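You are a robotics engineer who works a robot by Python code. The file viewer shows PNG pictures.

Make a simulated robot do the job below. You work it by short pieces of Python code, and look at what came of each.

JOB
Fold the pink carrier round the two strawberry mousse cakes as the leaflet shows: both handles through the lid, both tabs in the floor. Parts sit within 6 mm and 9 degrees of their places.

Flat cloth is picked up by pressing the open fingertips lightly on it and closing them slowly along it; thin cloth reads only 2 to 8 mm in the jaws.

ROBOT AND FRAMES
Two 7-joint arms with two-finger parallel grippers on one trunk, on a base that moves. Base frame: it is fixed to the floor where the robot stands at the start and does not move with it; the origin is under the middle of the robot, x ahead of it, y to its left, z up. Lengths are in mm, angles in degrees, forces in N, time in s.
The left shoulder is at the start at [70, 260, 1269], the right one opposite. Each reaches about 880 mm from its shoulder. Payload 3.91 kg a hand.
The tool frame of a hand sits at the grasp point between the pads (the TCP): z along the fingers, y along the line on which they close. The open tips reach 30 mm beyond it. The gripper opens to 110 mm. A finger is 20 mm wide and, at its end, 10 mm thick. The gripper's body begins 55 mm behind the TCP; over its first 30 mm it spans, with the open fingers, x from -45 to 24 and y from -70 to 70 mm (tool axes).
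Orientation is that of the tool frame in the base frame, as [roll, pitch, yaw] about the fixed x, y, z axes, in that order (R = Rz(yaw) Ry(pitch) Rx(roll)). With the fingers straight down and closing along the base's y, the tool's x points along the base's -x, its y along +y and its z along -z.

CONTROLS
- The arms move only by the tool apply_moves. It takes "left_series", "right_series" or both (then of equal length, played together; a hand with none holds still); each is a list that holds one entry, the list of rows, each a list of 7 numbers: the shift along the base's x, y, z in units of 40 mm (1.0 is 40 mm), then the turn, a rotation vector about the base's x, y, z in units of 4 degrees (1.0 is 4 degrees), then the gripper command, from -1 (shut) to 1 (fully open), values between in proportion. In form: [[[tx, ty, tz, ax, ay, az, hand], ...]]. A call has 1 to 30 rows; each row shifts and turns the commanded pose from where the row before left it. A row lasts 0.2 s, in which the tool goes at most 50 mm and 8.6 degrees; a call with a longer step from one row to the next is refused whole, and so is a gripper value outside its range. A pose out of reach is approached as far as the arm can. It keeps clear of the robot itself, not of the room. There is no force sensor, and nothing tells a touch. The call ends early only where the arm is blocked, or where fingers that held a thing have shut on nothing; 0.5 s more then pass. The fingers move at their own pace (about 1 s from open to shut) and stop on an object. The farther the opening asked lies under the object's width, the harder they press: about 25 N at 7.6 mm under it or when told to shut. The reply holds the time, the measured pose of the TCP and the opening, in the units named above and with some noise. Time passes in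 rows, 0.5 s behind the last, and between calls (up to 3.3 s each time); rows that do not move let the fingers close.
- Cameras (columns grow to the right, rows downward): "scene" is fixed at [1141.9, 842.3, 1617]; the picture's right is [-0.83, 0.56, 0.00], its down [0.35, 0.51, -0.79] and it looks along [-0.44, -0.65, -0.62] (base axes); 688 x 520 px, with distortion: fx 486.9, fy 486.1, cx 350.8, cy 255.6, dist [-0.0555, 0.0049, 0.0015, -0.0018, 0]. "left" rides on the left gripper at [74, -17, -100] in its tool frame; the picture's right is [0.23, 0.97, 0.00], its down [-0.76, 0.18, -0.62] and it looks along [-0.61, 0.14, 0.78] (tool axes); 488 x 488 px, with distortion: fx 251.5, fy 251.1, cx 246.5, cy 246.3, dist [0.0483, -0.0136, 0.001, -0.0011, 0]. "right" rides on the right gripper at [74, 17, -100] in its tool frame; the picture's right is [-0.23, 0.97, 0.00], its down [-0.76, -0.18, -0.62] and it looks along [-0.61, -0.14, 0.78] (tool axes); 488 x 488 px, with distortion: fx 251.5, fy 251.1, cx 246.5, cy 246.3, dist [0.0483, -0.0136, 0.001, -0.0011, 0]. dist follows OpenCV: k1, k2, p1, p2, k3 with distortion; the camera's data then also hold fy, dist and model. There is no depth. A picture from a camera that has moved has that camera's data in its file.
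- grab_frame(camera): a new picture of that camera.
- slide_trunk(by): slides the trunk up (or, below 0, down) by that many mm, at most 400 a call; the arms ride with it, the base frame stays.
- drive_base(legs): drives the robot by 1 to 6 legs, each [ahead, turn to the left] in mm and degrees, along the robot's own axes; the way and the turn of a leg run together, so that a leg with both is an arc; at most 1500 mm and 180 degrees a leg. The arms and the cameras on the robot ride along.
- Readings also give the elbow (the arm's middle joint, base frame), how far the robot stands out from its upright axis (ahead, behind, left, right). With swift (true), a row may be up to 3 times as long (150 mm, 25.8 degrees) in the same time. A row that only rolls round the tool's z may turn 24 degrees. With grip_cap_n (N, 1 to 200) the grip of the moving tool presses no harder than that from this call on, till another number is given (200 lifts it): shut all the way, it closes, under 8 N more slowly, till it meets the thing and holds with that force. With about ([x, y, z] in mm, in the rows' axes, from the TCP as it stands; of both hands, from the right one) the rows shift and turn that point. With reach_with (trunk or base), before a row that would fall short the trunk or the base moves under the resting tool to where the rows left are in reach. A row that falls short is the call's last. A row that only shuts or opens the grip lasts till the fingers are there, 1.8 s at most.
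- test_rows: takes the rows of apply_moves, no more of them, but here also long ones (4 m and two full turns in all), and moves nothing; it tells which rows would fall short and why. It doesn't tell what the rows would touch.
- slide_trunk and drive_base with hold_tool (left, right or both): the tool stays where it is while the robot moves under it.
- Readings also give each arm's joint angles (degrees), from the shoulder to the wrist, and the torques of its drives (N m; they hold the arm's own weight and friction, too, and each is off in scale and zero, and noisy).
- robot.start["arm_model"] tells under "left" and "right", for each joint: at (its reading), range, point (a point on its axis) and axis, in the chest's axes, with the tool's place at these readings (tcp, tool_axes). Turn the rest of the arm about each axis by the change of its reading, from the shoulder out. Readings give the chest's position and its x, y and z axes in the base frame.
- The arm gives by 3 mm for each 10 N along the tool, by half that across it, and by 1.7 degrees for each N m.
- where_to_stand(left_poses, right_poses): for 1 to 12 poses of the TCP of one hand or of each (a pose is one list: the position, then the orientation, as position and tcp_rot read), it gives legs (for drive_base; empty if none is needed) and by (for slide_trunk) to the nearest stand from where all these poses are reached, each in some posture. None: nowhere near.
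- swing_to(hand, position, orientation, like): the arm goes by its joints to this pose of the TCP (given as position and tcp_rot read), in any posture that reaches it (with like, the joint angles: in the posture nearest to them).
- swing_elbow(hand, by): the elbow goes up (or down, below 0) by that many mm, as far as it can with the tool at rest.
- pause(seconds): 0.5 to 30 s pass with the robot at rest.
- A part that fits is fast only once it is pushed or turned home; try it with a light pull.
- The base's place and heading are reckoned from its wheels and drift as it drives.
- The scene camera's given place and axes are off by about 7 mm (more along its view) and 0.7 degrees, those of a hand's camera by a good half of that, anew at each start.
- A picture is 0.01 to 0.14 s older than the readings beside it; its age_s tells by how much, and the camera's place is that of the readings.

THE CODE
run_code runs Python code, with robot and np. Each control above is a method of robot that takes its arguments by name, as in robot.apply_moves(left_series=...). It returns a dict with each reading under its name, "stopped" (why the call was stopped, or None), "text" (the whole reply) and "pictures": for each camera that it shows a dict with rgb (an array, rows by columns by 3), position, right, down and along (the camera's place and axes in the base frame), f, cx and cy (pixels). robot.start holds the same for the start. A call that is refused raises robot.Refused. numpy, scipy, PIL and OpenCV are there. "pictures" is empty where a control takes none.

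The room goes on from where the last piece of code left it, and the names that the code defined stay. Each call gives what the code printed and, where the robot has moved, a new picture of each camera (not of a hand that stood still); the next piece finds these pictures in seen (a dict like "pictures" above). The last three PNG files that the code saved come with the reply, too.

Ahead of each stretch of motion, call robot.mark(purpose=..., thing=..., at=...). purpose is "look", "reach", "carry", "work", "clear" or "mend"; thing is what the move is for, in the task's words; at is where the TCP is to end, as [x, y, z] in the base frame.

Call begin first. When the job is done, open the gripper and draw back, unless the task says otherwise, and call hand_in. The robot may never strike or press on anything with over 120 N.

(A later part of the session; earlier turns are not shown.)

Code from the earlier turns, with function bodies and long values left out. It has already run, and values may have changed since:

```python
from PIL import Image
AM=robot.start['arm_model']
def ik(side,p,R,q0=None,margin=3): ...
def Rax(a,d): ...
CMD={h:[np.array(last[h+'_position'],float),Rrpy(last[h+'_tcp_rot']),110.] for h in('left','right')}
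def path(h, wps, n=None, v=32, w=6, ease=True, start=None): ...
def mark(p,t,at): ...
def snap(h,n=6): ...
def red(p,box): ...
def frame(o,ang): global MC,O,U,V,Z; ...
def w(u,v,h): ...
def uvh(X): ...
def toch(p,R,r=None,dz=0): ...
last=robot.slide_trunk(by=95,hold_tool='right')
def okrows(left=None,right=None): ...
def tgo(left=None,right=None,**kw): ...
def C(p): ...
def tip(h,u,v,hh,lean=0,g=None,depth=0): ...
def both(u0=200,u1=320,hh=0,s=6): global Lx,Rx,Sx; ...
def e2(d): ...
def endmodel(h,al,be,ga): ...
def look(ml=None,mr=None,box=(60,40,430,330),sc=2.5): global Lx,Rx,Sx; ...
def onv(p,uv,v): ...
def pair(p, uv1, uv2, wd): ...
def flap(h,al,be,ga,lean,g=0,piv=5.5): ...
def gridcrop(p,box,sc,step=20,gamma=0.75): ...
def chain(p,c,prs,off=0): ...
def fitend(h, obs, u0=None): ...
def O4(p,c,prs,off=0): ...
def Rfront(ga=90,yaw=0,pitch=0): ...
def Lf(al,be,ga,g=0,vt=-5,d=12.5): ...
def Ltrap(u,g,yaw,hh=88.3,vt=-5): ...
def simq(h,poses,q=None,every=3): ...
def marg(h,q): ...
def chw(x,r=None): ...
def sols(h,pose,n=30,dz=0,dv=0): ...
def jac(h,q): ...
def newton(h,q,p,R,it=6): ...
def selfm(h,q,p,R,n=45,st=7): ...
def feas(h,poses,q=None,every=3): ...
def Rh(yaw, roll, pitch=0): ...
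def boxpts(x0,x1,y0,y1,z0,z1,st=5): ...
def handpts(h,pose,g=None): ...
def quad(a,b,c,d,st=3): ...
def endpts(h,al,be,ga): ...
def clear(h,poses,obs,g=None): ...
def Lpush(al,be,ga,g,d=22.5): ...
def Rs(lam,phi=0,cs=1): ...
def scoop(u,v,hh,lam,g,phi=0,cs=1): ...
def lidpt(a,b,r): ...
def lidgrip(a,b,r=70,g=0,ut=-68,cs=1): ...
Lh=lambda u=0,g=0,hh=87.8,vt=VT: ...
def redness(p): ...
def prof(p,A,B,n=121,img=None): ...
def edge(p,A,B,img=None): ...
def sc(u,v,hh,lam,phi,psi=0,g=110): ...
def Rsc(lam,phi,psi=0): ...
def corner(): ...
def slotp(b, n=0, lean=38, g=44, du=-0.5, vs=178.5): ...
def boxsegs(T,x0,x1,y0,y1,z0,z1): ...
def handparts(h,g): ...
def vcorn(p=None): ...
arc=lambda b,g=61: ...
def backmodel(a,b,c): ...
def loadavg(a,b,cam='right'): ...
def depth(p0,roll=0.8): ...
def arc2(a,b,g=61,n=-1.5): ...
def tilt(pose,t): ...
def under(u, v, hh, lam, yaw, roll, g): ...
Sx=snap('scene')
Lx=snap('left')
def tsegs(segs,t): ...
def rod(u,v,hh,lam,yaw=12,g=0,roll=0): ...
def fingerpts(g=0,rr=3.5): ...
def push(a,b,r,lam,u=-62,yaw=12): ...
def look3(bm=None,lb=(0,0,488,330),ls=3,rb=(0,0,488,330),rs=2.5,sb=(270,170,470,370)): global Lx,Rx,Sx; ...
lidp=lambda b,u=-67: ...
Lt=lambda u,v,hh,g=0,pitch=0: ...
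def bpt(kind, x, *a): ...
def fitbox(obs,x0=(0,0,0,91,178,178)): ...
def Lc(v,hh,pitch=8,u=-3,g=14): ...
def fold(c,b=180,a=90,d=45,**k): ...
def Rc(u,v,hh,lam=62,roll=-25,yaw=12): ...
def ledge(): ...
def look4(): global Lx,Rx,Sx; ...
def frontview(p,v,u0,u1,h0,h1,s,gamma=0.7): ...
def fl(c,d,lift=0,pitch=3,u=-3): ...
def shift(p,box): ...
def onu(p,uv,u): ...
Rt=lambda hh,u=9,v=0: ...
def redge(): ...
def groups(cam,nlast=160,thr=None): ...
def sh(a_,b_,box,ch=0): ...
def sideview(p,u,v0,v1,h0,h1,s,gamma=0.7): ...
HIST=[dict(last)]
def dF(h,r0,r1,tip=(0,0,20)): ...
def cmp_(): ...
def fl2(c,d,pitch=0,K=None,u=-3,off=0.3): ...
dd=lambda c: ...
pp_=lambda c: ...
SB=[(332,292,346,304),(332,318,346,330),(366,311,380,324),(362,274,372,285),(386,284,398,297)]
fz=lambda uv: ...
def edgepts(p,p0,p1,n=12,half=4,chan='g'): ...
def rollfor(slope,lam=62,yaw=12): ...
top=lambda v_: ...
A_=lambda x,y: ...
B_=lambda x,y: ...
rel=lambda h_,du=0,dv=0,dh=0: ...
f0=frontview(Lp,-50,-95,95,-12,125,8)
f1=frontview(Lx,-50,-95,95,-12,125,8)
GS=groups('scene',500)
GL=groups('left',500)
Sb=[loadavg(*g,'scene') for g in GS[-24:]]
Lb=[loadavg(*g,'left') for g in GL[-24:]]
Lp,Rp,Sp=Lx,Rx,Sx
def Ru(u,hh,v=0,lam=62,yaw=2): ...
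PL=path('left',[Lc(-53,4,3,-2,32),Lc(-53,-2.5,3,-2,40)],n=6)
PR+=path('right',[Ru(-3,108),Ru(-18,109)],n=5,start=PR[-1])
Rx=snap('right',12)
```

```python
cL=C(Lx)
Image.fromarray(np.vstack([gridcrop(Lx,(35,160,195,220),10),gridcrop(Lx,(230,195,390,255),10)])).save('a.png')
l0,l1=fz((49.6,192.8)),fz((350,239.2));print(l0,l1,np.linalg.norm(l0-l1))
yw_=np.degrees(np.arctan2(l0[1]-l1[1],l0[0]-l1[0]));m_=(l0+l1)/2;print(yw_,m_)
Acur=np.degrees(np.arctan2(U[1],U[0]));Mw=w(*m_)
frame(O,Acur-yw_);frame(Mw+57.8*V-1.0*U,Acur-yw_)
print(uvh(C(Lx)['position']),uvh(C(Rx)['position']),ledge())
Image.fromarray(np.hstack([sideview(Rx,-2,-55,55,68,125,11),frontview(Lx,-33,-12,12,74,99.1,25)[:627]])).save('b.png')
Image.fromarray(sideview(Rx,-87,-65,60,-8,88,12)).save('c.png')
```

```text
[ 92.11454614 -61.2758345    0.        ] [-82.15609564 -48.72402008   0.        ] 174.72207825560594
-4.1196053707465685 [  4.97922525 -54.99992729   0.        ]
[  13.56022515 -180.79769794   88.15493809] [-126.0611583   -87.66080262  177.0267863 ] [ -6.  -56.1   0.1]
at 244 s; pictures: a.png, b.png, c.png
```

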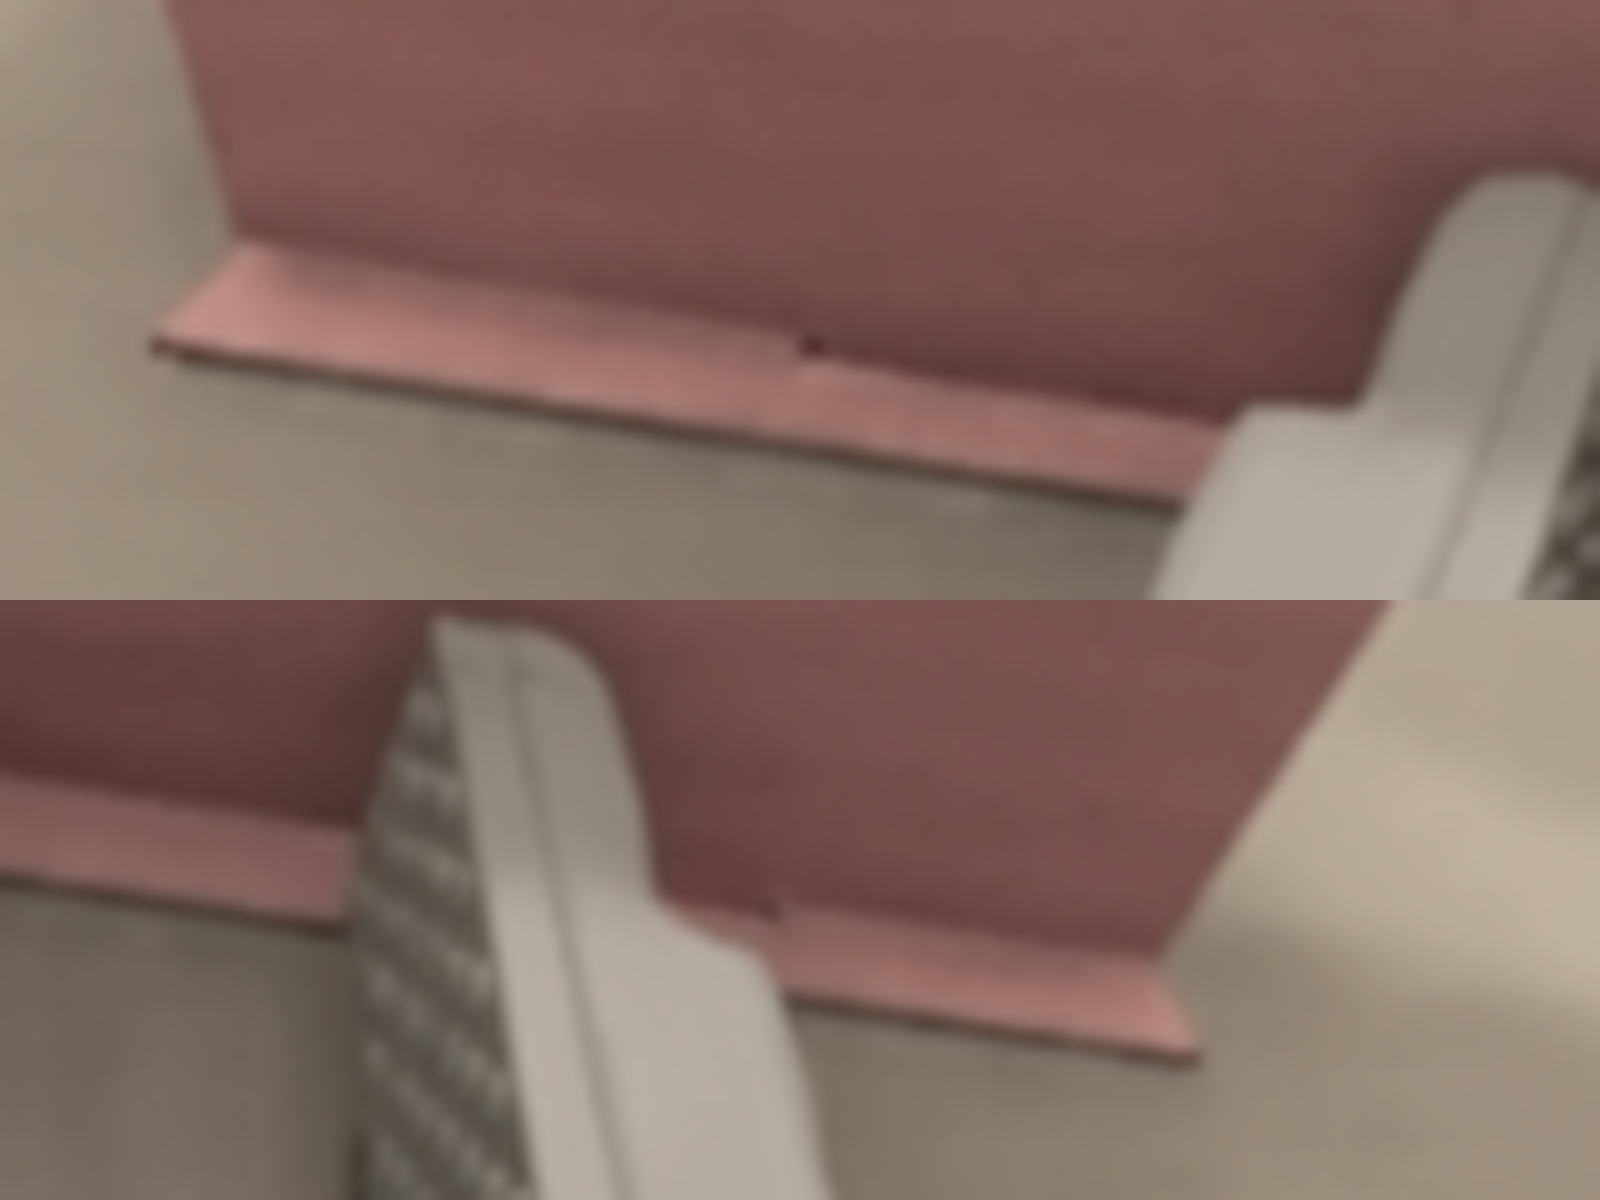

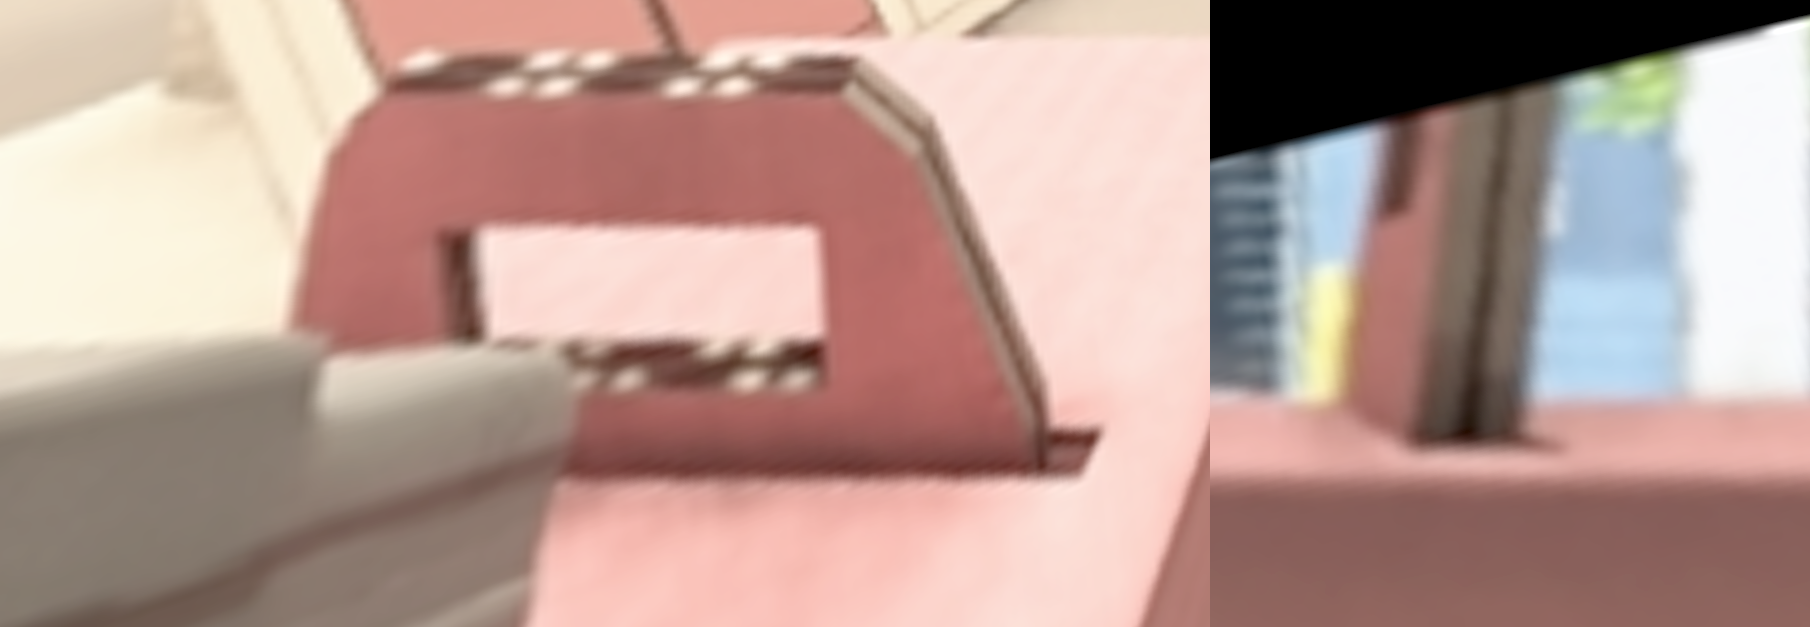

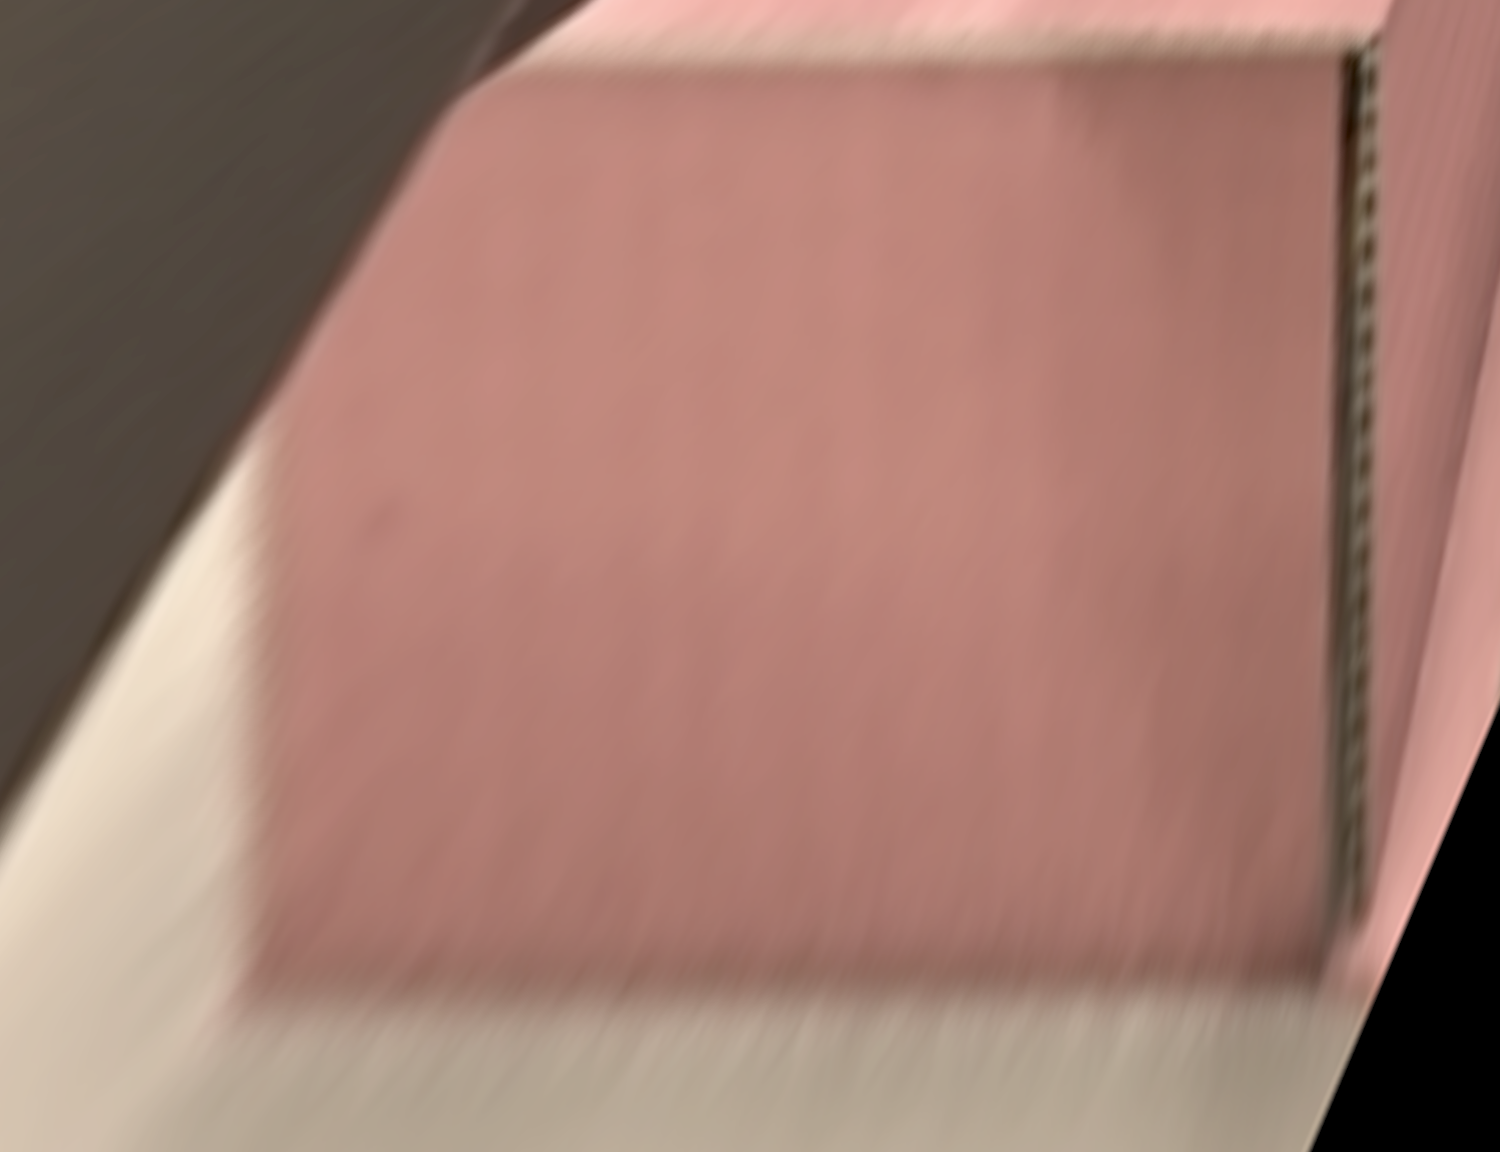

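```python
Lp,Rp,Sp=Lx,Rx,Sx
def Rg(lam,r,g,u0=3.3,h0=77,v=0):
    R=Rs(lam,0);return [w(u0,v,h0)-R[:,2]*(r+30),R,g]
R40=Rs(42,0)
PR=path('right',[[w(-24,0,128)-30*R40[:,2],R40,14],Rg(16,58,24),Rg(7,46,22),Rg(7,9,16)],v=20,w=7)
print(len(PR),okrows(None,PR));simq('right',PR,every=3)
HP=np.array([w(3.3-r*np.sin(np.radians(7.5)),v_,77+r) for r in np.arange(0,43,2) for v_ in np.arange(-24,25,4)])
LIDP=np.array([w(u_,v_,79.5) for u_ in np.arange(-86,91,4) for v_ in np.arange(-52,51,4)])
clear('right',PR,{'handles':HP,'lid':LIDP,'left':np.vstack(list(handpts('left',CMD['left'],None).values()))})
PB=path('right',[Rg(-10,9,0),Rg(-26,9,0)],start=PR[-1]);print(okrows(None,PR+PB));clear('right',PB,{'lid':LIDP,'left':np.vstack(list(handpts('left',CMD['left'],None).values()))})
```

```text
right hand would fall short: row 8, 9 (row 8: joint 5, 7 at its end (1 is at the shoulder); short by 7.0 mm and 6.0 degrees; another posture of the arm reaches the last pose; with reach_with the robot looks for a place from which the rows are in reach)
12 False
0 [ 57.  39. -78. 108. -34.   0. 147.] 0.0 elbow [-485. -142.  283.]
3 [ 71.  32. -82. 108. -52.  -3. 159.] 0.0 elbow [-443.  -86.  343.]
6 [ 75.  17. -75. 101. -81.  -8. 169.] 6.9 elbow [-350.  -46.  361.]
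7 [ 81.  12. -82.  96. -81.  -5. 169.] 17.8 elbow [-319.  -35.  391.]
8 [ 85.   6. -89.  89. -81.  -1. 169.] 24.3 elbow [-279.  -29.  414.]
9 [ 84.   5. -90.  88. -81.  -2. 169.] 23.0 elbow [-270.  -29.  409.]
10 [ 82.   4. -90.  87. -81.  -5. 169.] 19.6 elbow [-268.  -31.  396.]
11 [ 80.   4. -90.  87. -81.  -7. 169.] 16.3 elbow [-267.  -33.  384.]
handles (np.float64(7.3), 10, 'f-')
lid (np.float64(4.5), 11, 'f-')
left (np.float64(81.7), 11, 'f-')
right hand would fall short: row 8, 9, 15, 16, 17 (row 8: joint 5, 7 at its end (1 is at the shoulder); short by 7.0 mm and 6.0 degrees; no clear posture reaches the last pose from here; it does with the tool turned by [13.0, -6.0, -5.0] degrees about the base axes; with reach_with the robot looks for a place from which the rows are in reach)
False
lid (np.float64(2.1), 6, 'f+')
left (np.float64(76.8), 6, 'f+')
at 244 s; pictures: scene
```

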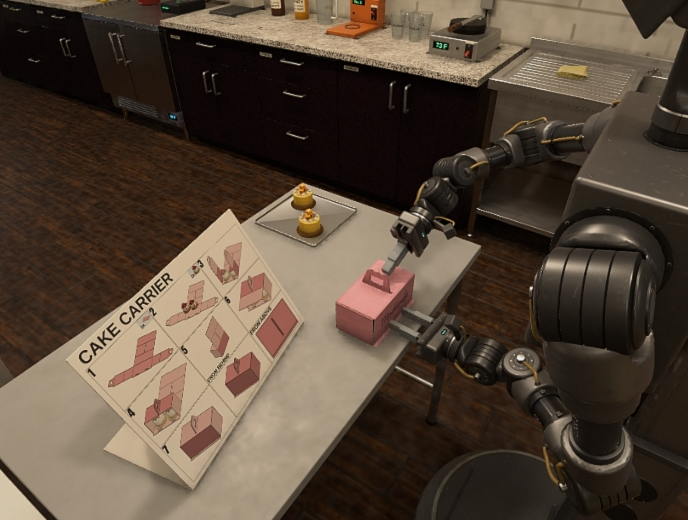

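```python
def Rg(lam,r,g,phi=0,u0=3.3,h0=77,v=0):
    R=Rax(V,lam)@Rs(0,phi);up_=-Rs(lam,0)[:,2]
    return [w(u0,v,h0)+up_*r-R[:,2]*30,R,g]
print((Rs(7,0)[:,2]@MC).round(2),(Rg(7,0,0)[1][:,2]@MC).round(2),(Rg(0,0,0,30)[1][:,2]@MC).round(2))
def simerr(h_,poses):
    q=np.array(last[h_+'_joint angles']);em=0
    for p,R,g in poses:
        q,e=ik(h_,*toch(p,R),q);em=max(em,e)
    return round(em,1),q.round()
for phi in(-60,-45,-30,-15,15,30,45,60):
    P_=path('right',[Rg(16,58,24,phi),Rg(7,46,22,phi),Rg(7,14,16,phi),Rg(-24,14,0,phi)],v=20,w=7)
    print('right',phi,len(P_),simerr('right',P_))
def Lg_(lam,r,g,pitch,v=5,u0=1.8,h0=77):
    R=Rax(V,lam)@Rfront(90,0,pitch);up_=-Rs(lam,0)[:,2]
    return [w(u0,v,h0)+up_*r-R[:,2]*30,R,g]
for pitch in(0,10,20,30,45,60):
    P_=path('left',[Lc(-70,40,3),Lg_(7,35,20,pitch,-50),Lg_(7,25,16,pitch),Lg_(-24,25,0,pitch)],v=20,w=7)
    print('left',pitch,len(P_),simerr('left',P_))
print(AM['right']['range'],AM['left']['range'])
```

```text
[ 0.12  0.   -0.99] [ 0.12 -0.   -0.99] [ 0.    0.5  -0.87]
right -60 22 (np.float64(98.7), array([  90.,  -20., -144.,   48.,  -68.,   80.,  169.]))
right -45 20 (np.float64(77.3), array([  94.,  -20., -141.,   53.,  -68.,   68.,  169.]))
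right -30 18 (np.float64(56.1), array([  93.,  -20., -127.,   55.,  -81.,   45.,  166.]))
right -15 17 (np.float64(37.2), array([  94.,  -20., -123.,   61.,  -81.,   30.,  169.]))
right 15 17 (np.float64(61.5), array([  93.,  -20., -118.,   71.,  -81.,    4.,  169.]))
right 30 18 (np.float64(88.6), array([  91.,  -20., -117.,   75.,  -81.,  -11.,  169.]))
right 45 19 (np.float64(32.4), array([  48.,    3.,  -89.,  104.,    0., -112.,   71.]))
right 60 21 (np.float64(24.2), array([  59.,    2., -108.,  106.,   -0., -112.,   88.]))
left 0 15 (np.float64(28.4), array([-21., -20., -31., 109.,  23.,   1., 169.]))
left 10 15 (np.float64(15.9), array([-20., -20., -32., 114.,  27., -14., 169.]))
left 20 16 (np.float64(3.6), array([-18., -20., -31., 119.,  28., -29., 169.]))
left 30 16 (np.float64(3.0), array([ -5.,  -8., -46., 122.,  54., -48., 169.]))
left 45 18 (np.float64(52.3), array([  3., -20., -37., 124.,  81., -68., 132.]))
left 60 21 (np.float64(100.9), array([ 24.,   5., -57., 120.,  81., -98., 169.]))
[[-66.0, 170.0], [-23.0, 147.0], [-147.0, 147.0], [2.0, 144.0], [-84.0, 84.0], [-115.0, 115.0], [-172.0, 172.0]] [[-66.0, 170.0], [-23.0, 147.0], [-147.0, 147.0], [2.0, 144.0], [-84.0, 84.0], [-115.0, 115.0], [-172.0, 172.0]]
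at 244 s; pictures: none, as the robot has not moved
```

```python
Lp,Rp,Sp=Lx,Rx,Sx
PL=path('left',[rel('left',dh=6)],n=2)
PL+=path('left',[Lc(-53.2,3.5,4,1,96)],n=4,start=PL[-1])
PL+=path('left',[Lc(-53.2,1.5,4,1,96)],n=2,start=PL[-1])
PL+=path('left',[Lc(-53.2,-8,4,1,96)],n=3,start=PL[-1])
PR=path('right',[Ru(-8,110,-9,yaw=1)],n=11)
PR+=path('right',[Ru(10,109.5,-9,yaw=1)],n=5,start=PR[-1])
print(okrows(PL,PR),simerr('left',PL),simerr('right',PR))
mark('mend','handles of the carrier',PR[-1][0])
tgo(PL,PR);HIST.append(dict(last));dF('left',HIST[-3],HIST[-1],(0,0,30));dF('right',HIST[-2],HIST[-1],(0,10,30))
look4();Rx=snap('right',12)
print([sh(Sp,Sx,b_) for b_ in SB])
Image.fromarray(sideview(Rx,1.5,-55,55,68,130,14)).save('a.png')
Image.fromarray(frontview(Lx,-50,-95,95,-12,125,8)).save('b.png')
```

```text
True (np.float64(0.0), array([-19.,  -9., -44.,  92.,  41.,  13., 169.])) (np.float64(0.0), array([ 56.,  34., -79., 104., -33.,   4., 144.]))
t 247.1 stopped: None
left [645.9, 299.7, 834.2] [179.1, -87.5, -64.7] gap 95.9 err [ 0.7 -0.7  8.6] q [-16.8, -7.3, -48.2, 91.8, 46.5, 12.9, 171.4] tq [-6.58, -5.2, 0.5, 0.92, -0.85, -3.33, 0.17]
right [649.3, 221.3, 937.2] [118.1, -0.4, 112.6] gap 0.1 err [-5.2 -3.4  0.9] q [56.0, 35.2, -79.8, 104.5, -32.2, 4.2, 144.4] tq [20.47, -2.99, 8.47, 5.7, 2.4, 0.9, -0.14]
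J [[-0.0, 0.32, 0.46, 0.08, 0.29, 0.03, 0.0], [0.44, -0.07, 0.18, 0.1, -0.0, 0.01, 0.0], [0.36, -0.24, -0.11, 0.41, -0.04, 0.22, 0.0]]
F uvh [ -3.7  -0.4 -17.6] res [ 0.04  0.19 -0.09  0.14 -0.08 -0.18  0.1 ]
J [[-0.0, -0.52, 0.05, 0.18, 0.1, 0.06, -0.0], [0.34, 0.23, 0.32, -0.39, 0.18, -0.18, 0.01], [0.4, -0.15, 0.42, 0.24, 0.22, 0.12, -0.0]]
F uvh [13.4  0.5 -0.6] res [ 0.31 -0.07 -0.13  0.12 -0.31 -0.33 -0.12]
left edge [  1.6 -52.    1.4]
[[-1.73, 1.18], [-1.64, 1.4], [-1.44, 1.03], None, [-1.67, 0.66]]
at 247 s; pictures: scene, right, left, s.png, a.png, b.png
```

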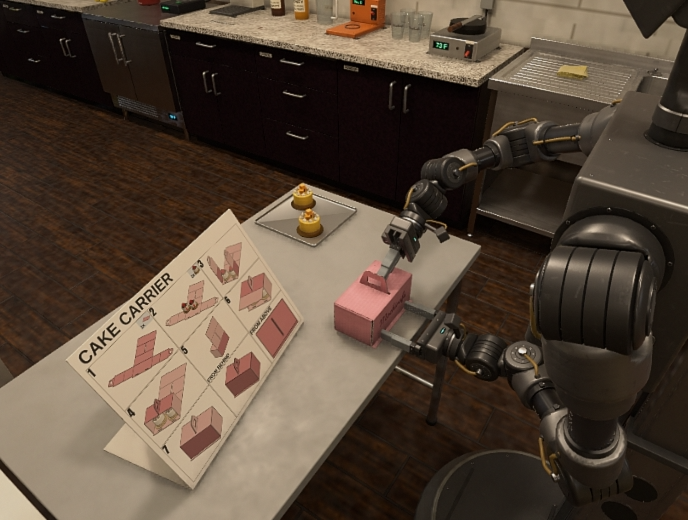

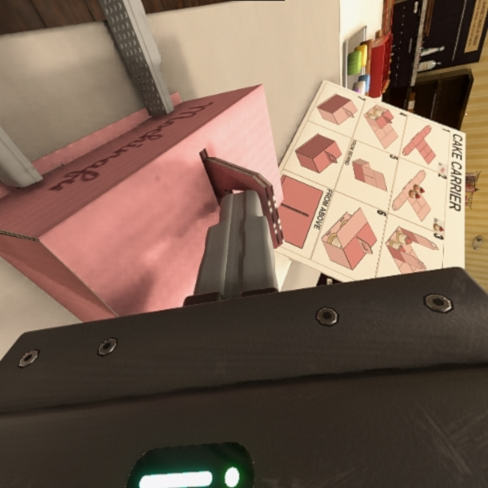

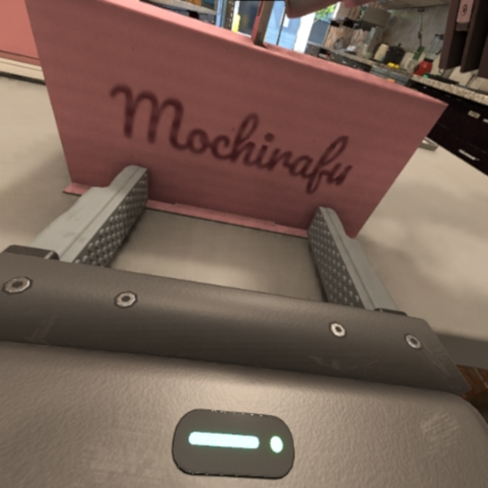

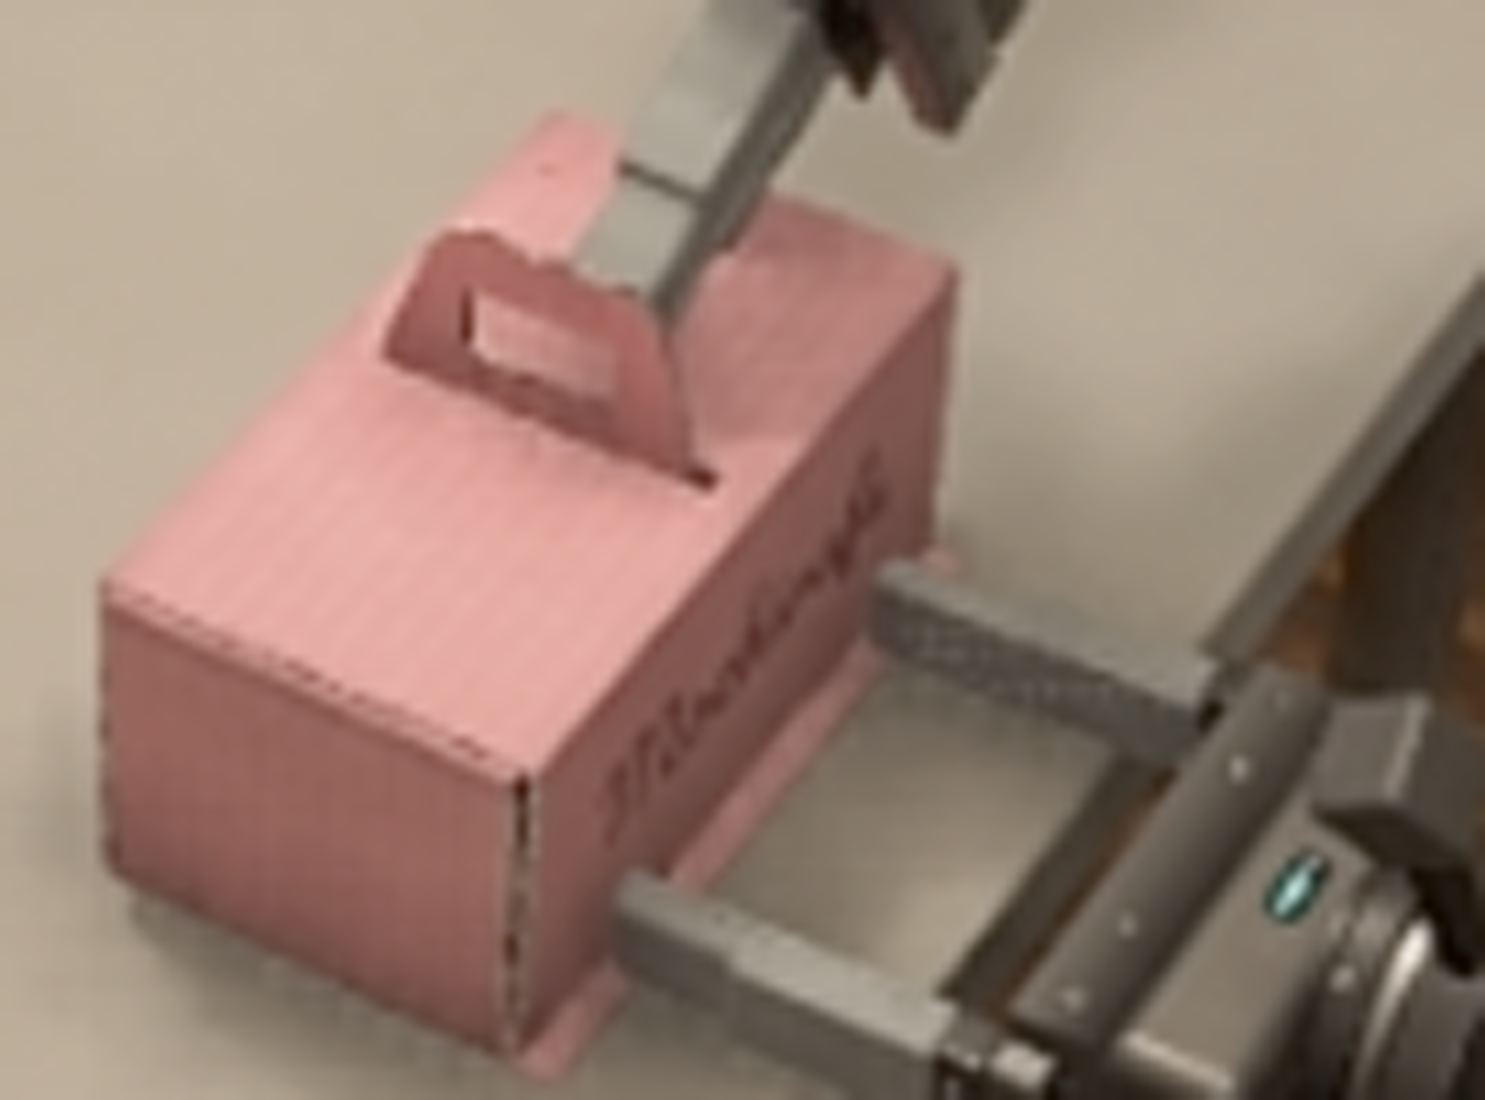

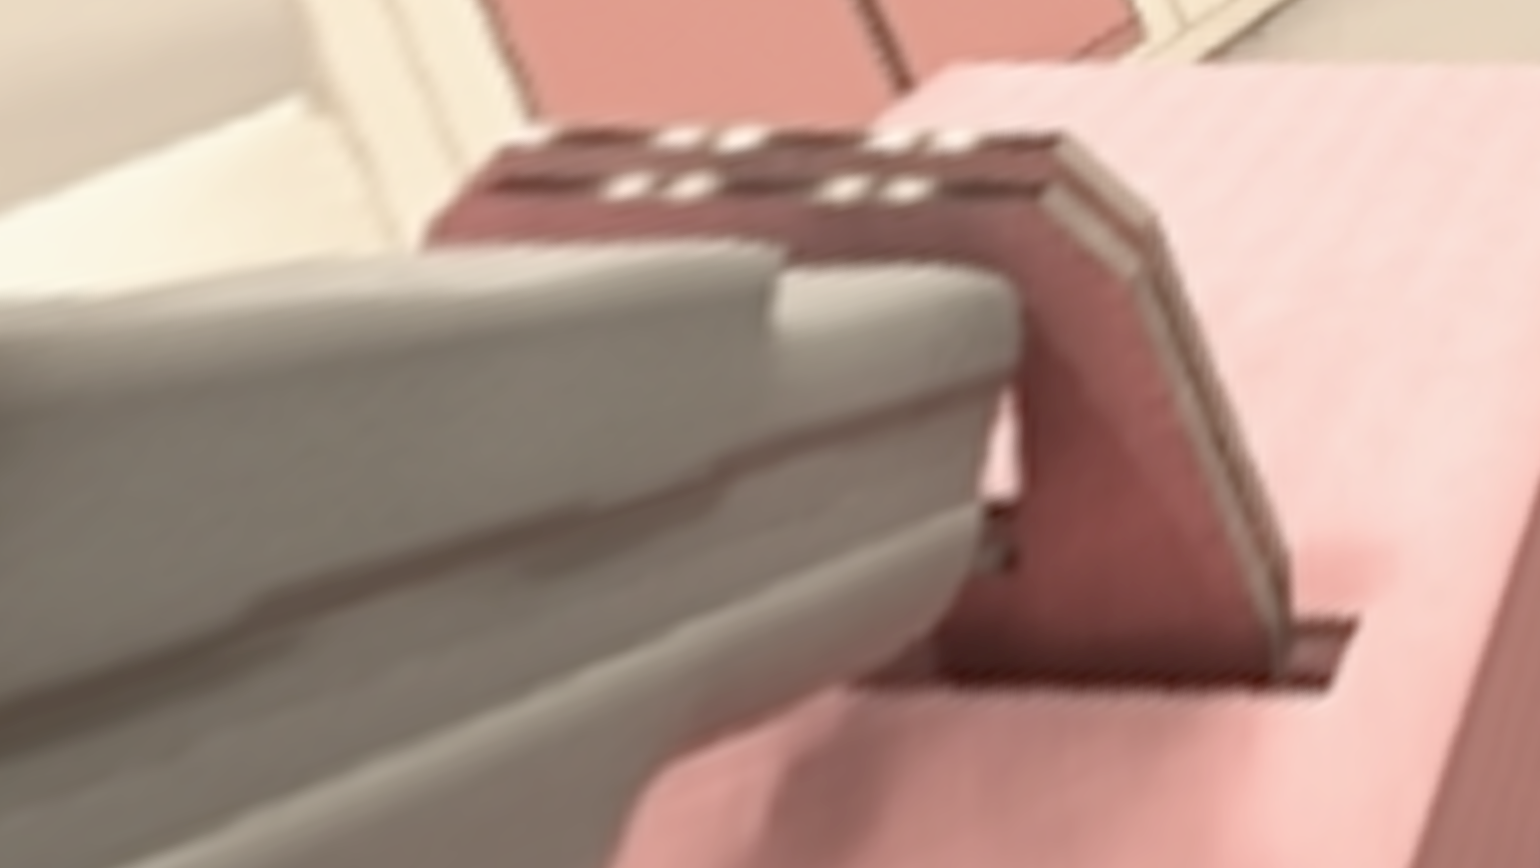

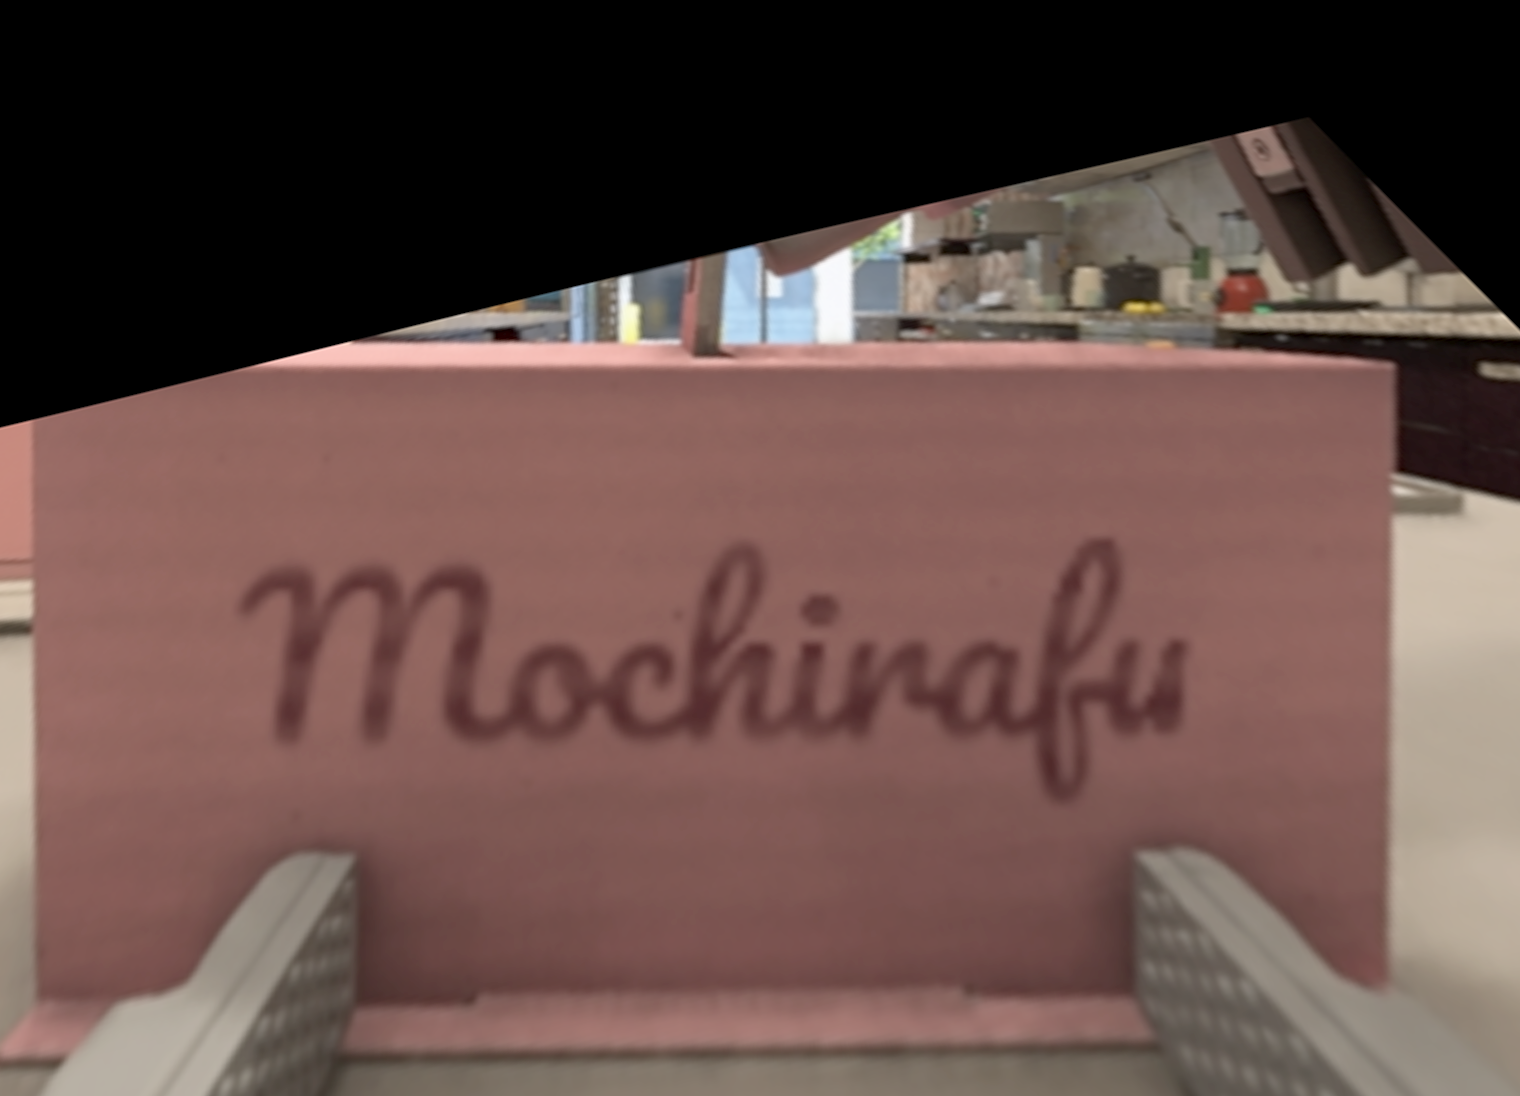

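```python
Lx=snap('left',25);Rx=snap('right',25);Sx=snap('scene',25)
cL=C(Lx);print(uvh(cL['position']),uvh(C(Rx)['position']))
Image.fromarray(np.hstack([frontview(Lp,-33,-12,14,74,96,28),frontview(Lx,-33,-8,18,74,96,28)])).save('a.png')
Image.fromarray(np.hstack([gridcrop(Rp,(205,105,315,245),8),gridcrop(Rx,(190,135,300,275),8)])).save('b.png')
Image.fromarray(np.hstack([gridcrop(Sb[-1],(360,260,400,298),15),gridcrop(Sp,(357,262,397,300),15),gridcrop(Sx,(355,263,395,301),15)])).save('c.png')
```

```text
[  10.25849572 -177.39063428   86.53910168] [-103.25362257  -81.38752185  177.71197207]
at 247 s; pictures: a.png, b.png, c.png
```

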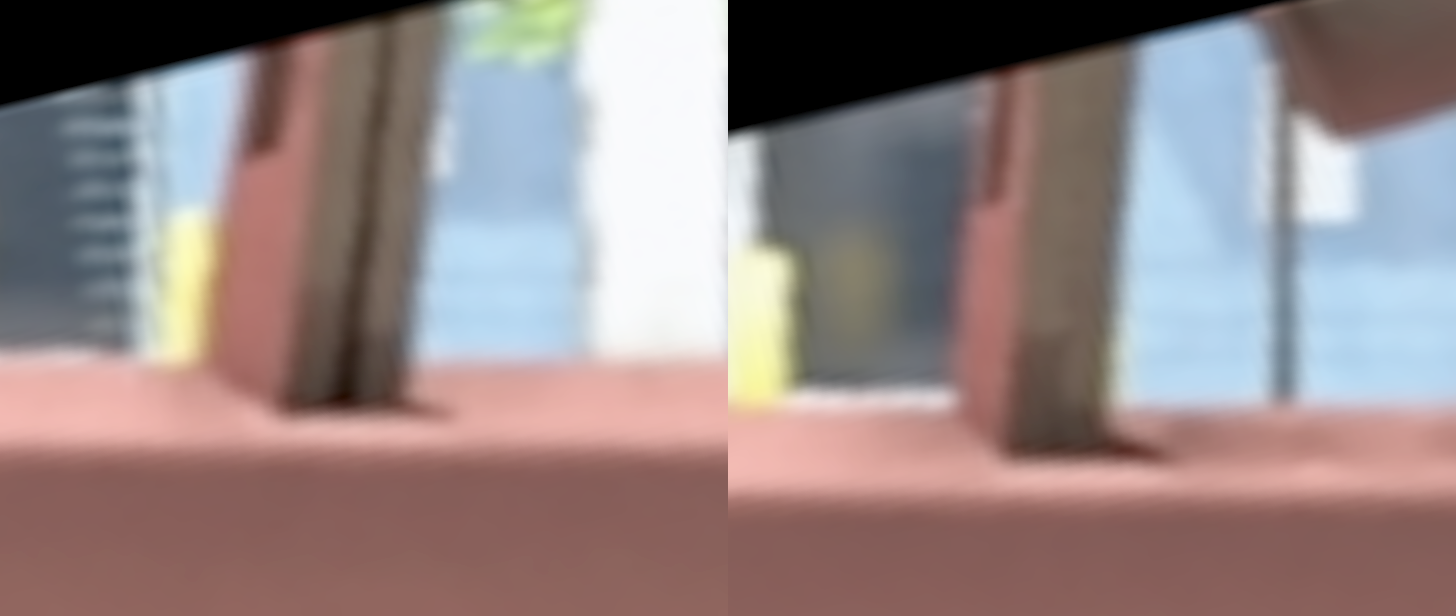

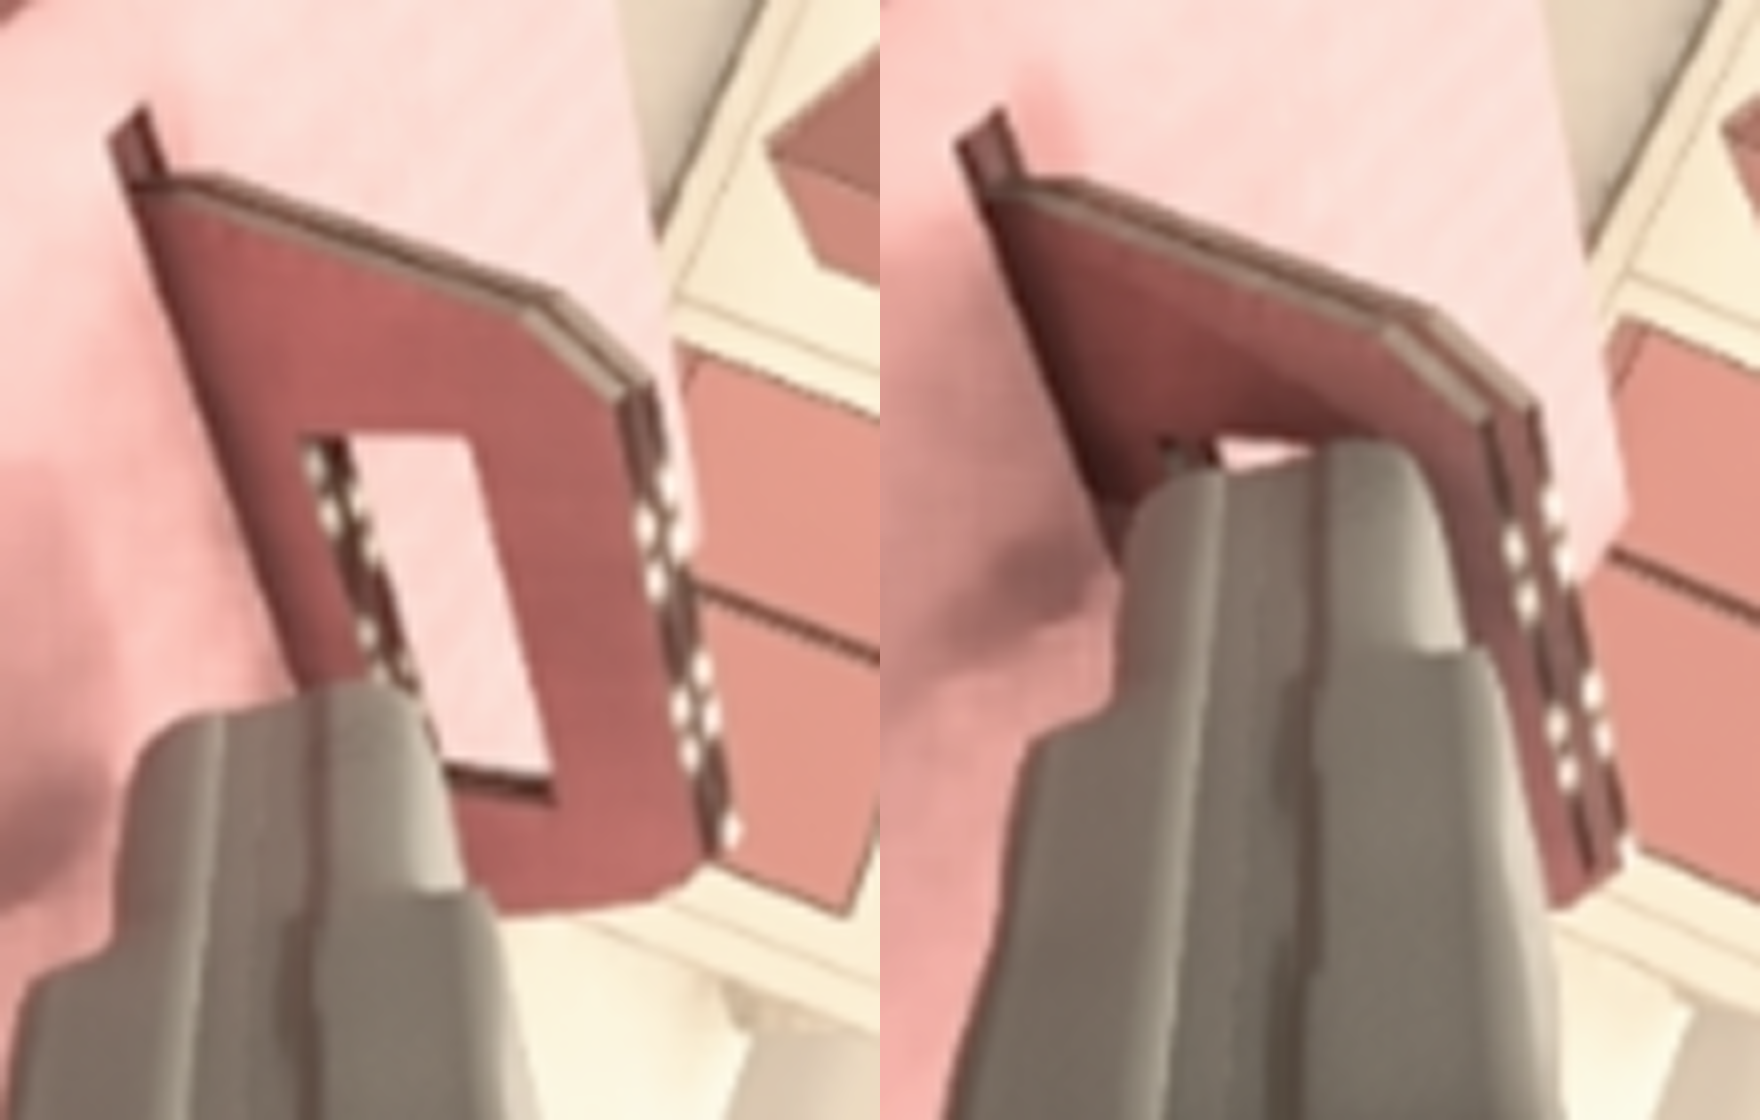

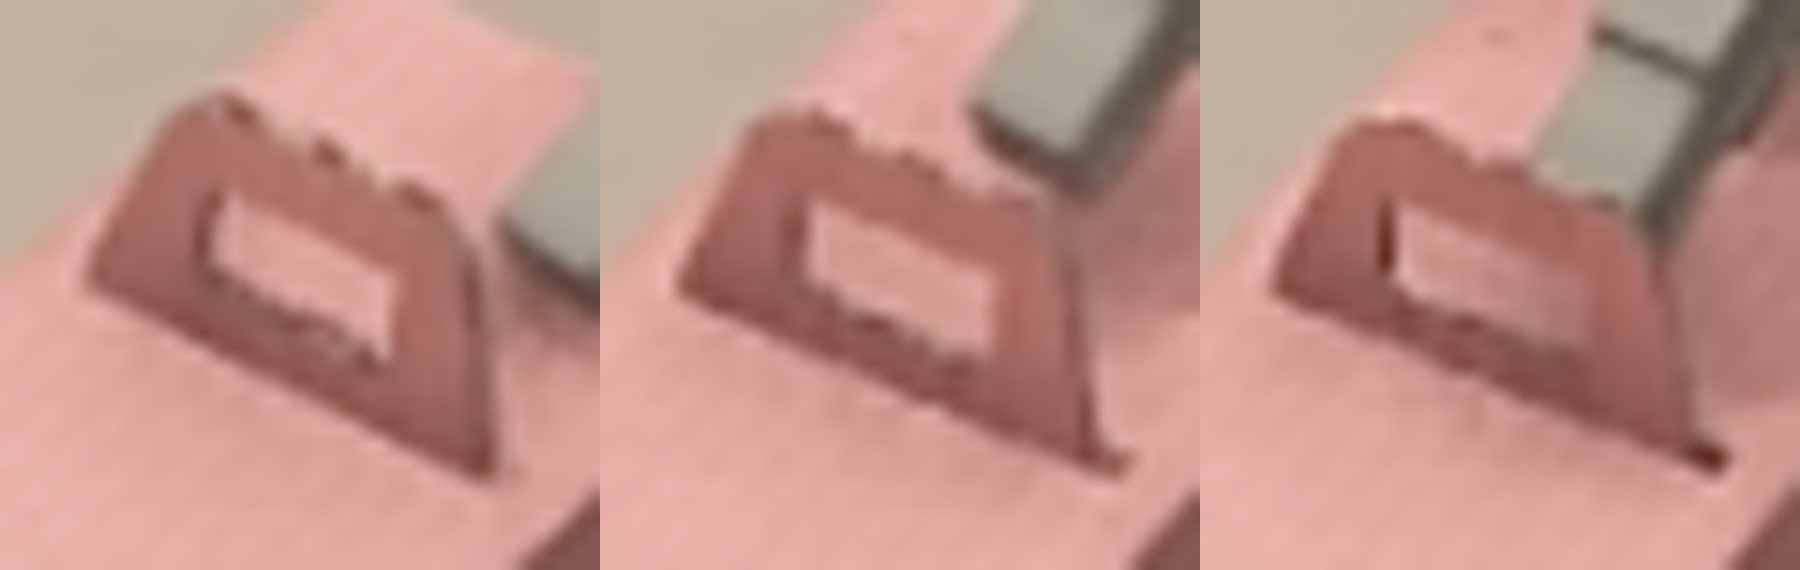

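```python
Lp2,Rp2,Sp2=Lx,Rx,Sx
PR=path('right',[Ru(-14,111,-9,yaw=1)],n=5)
mark('clear','handles of the carrier',PR[-1][0])
tgo(None,PR);HIST.append(dict(last));dF('right',HIST[-2],HIST[-1],(0,10,30));dF('left',HIST[-2],HIST[-1],(0,0,30))
Lx=snap('left',20);Rx=snap('right',20);Sx=snap('scene',20)
print([sh(Sp2,Sx,b_) for b_ in[(329,297,343,309),(329,323,343,335),(365,315,379,328)]],uvh(C(Lx)['position']),uvh(C(Rx)['position']))
Image.fromarray(np.hstack([frontview(Lp,-33,-12,10,74,96,28),frontview(Lp2,-33,-6,16,74,96,28),frontview(Lx,-33,-6,16,74,96,28)])).save('a.png')
Image.fromarray(sideview(Rx,4,-55,55,68,130,14)).save('b.png')
Image.fromarray(np.hstack([gridcrop(Sp,(357,262,397,300),15),gridcrop(Sp2,(355,263,395,301),15),gridcrop(Sx,(355,263,395,301),15)])).save('c.png')
```

```text
t 249.2 stopped: None
left [646.0, 299.8, 834.2] [178.9, -87.4, -64.5] gap 95.9 err [ 0.8 -0.6  8.6] q [-16.8, -7.4, -48.3, 91.7, 46.5, 12.9, 171.2] tq [-6.87, -4.46, 1.32, 1.59, -0.16, -3.09, 0.21]
right [632.0, 214.9, 938.0] [117.9, -0.4, 112.7] gap 0.1 err [-0.5 -0.1  0.2] q [55.7, 37.8, -79.2, 105.2, -32.4, 6.1, 143.5] tq [21.48, 2.34, 8.25, 3.49, 1.45, 0.59, -0.05]
J [[0.0, -0.52, 0.04, 0.19, 0.1, 0.06, -0.0], [0.34, 0.21, 0.32, -0.38, 0.18, -0.18, 0.01], [0.4, -0.14, 0.41, 0.23, 0.21, 0.12, -0.0]]
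F uvh [-10.5   0.6   0.9] res [ 0.44 -0.1  -0.34 -0.19 -0.2   0.32  0.08]
J [[0.0, 0.32, 0.46, 0.08, 0.29, 0.03, -0.0], [0.44, -0.07, 0.18, 0.1, -0.0, 0.01, 0.0], [0.36, -0.24, -0.12, 0.41, -0.04, 0.22, 0.0]]
F uvh [ 2.8 -1.7  1.3] res [-0.01  0.05 -0.    0.09 -0.06 -0.12  0.04]
[[-0.08, 0.06], [-0.07, 0.26], [-0.09, 0.11]] [  10.44099055 -177.31363994   86.63999048] [-121.18324147  -82.11980788  178.73437278]
at 249 s; pictures: scene, right, a.png, b.png, c.png
```

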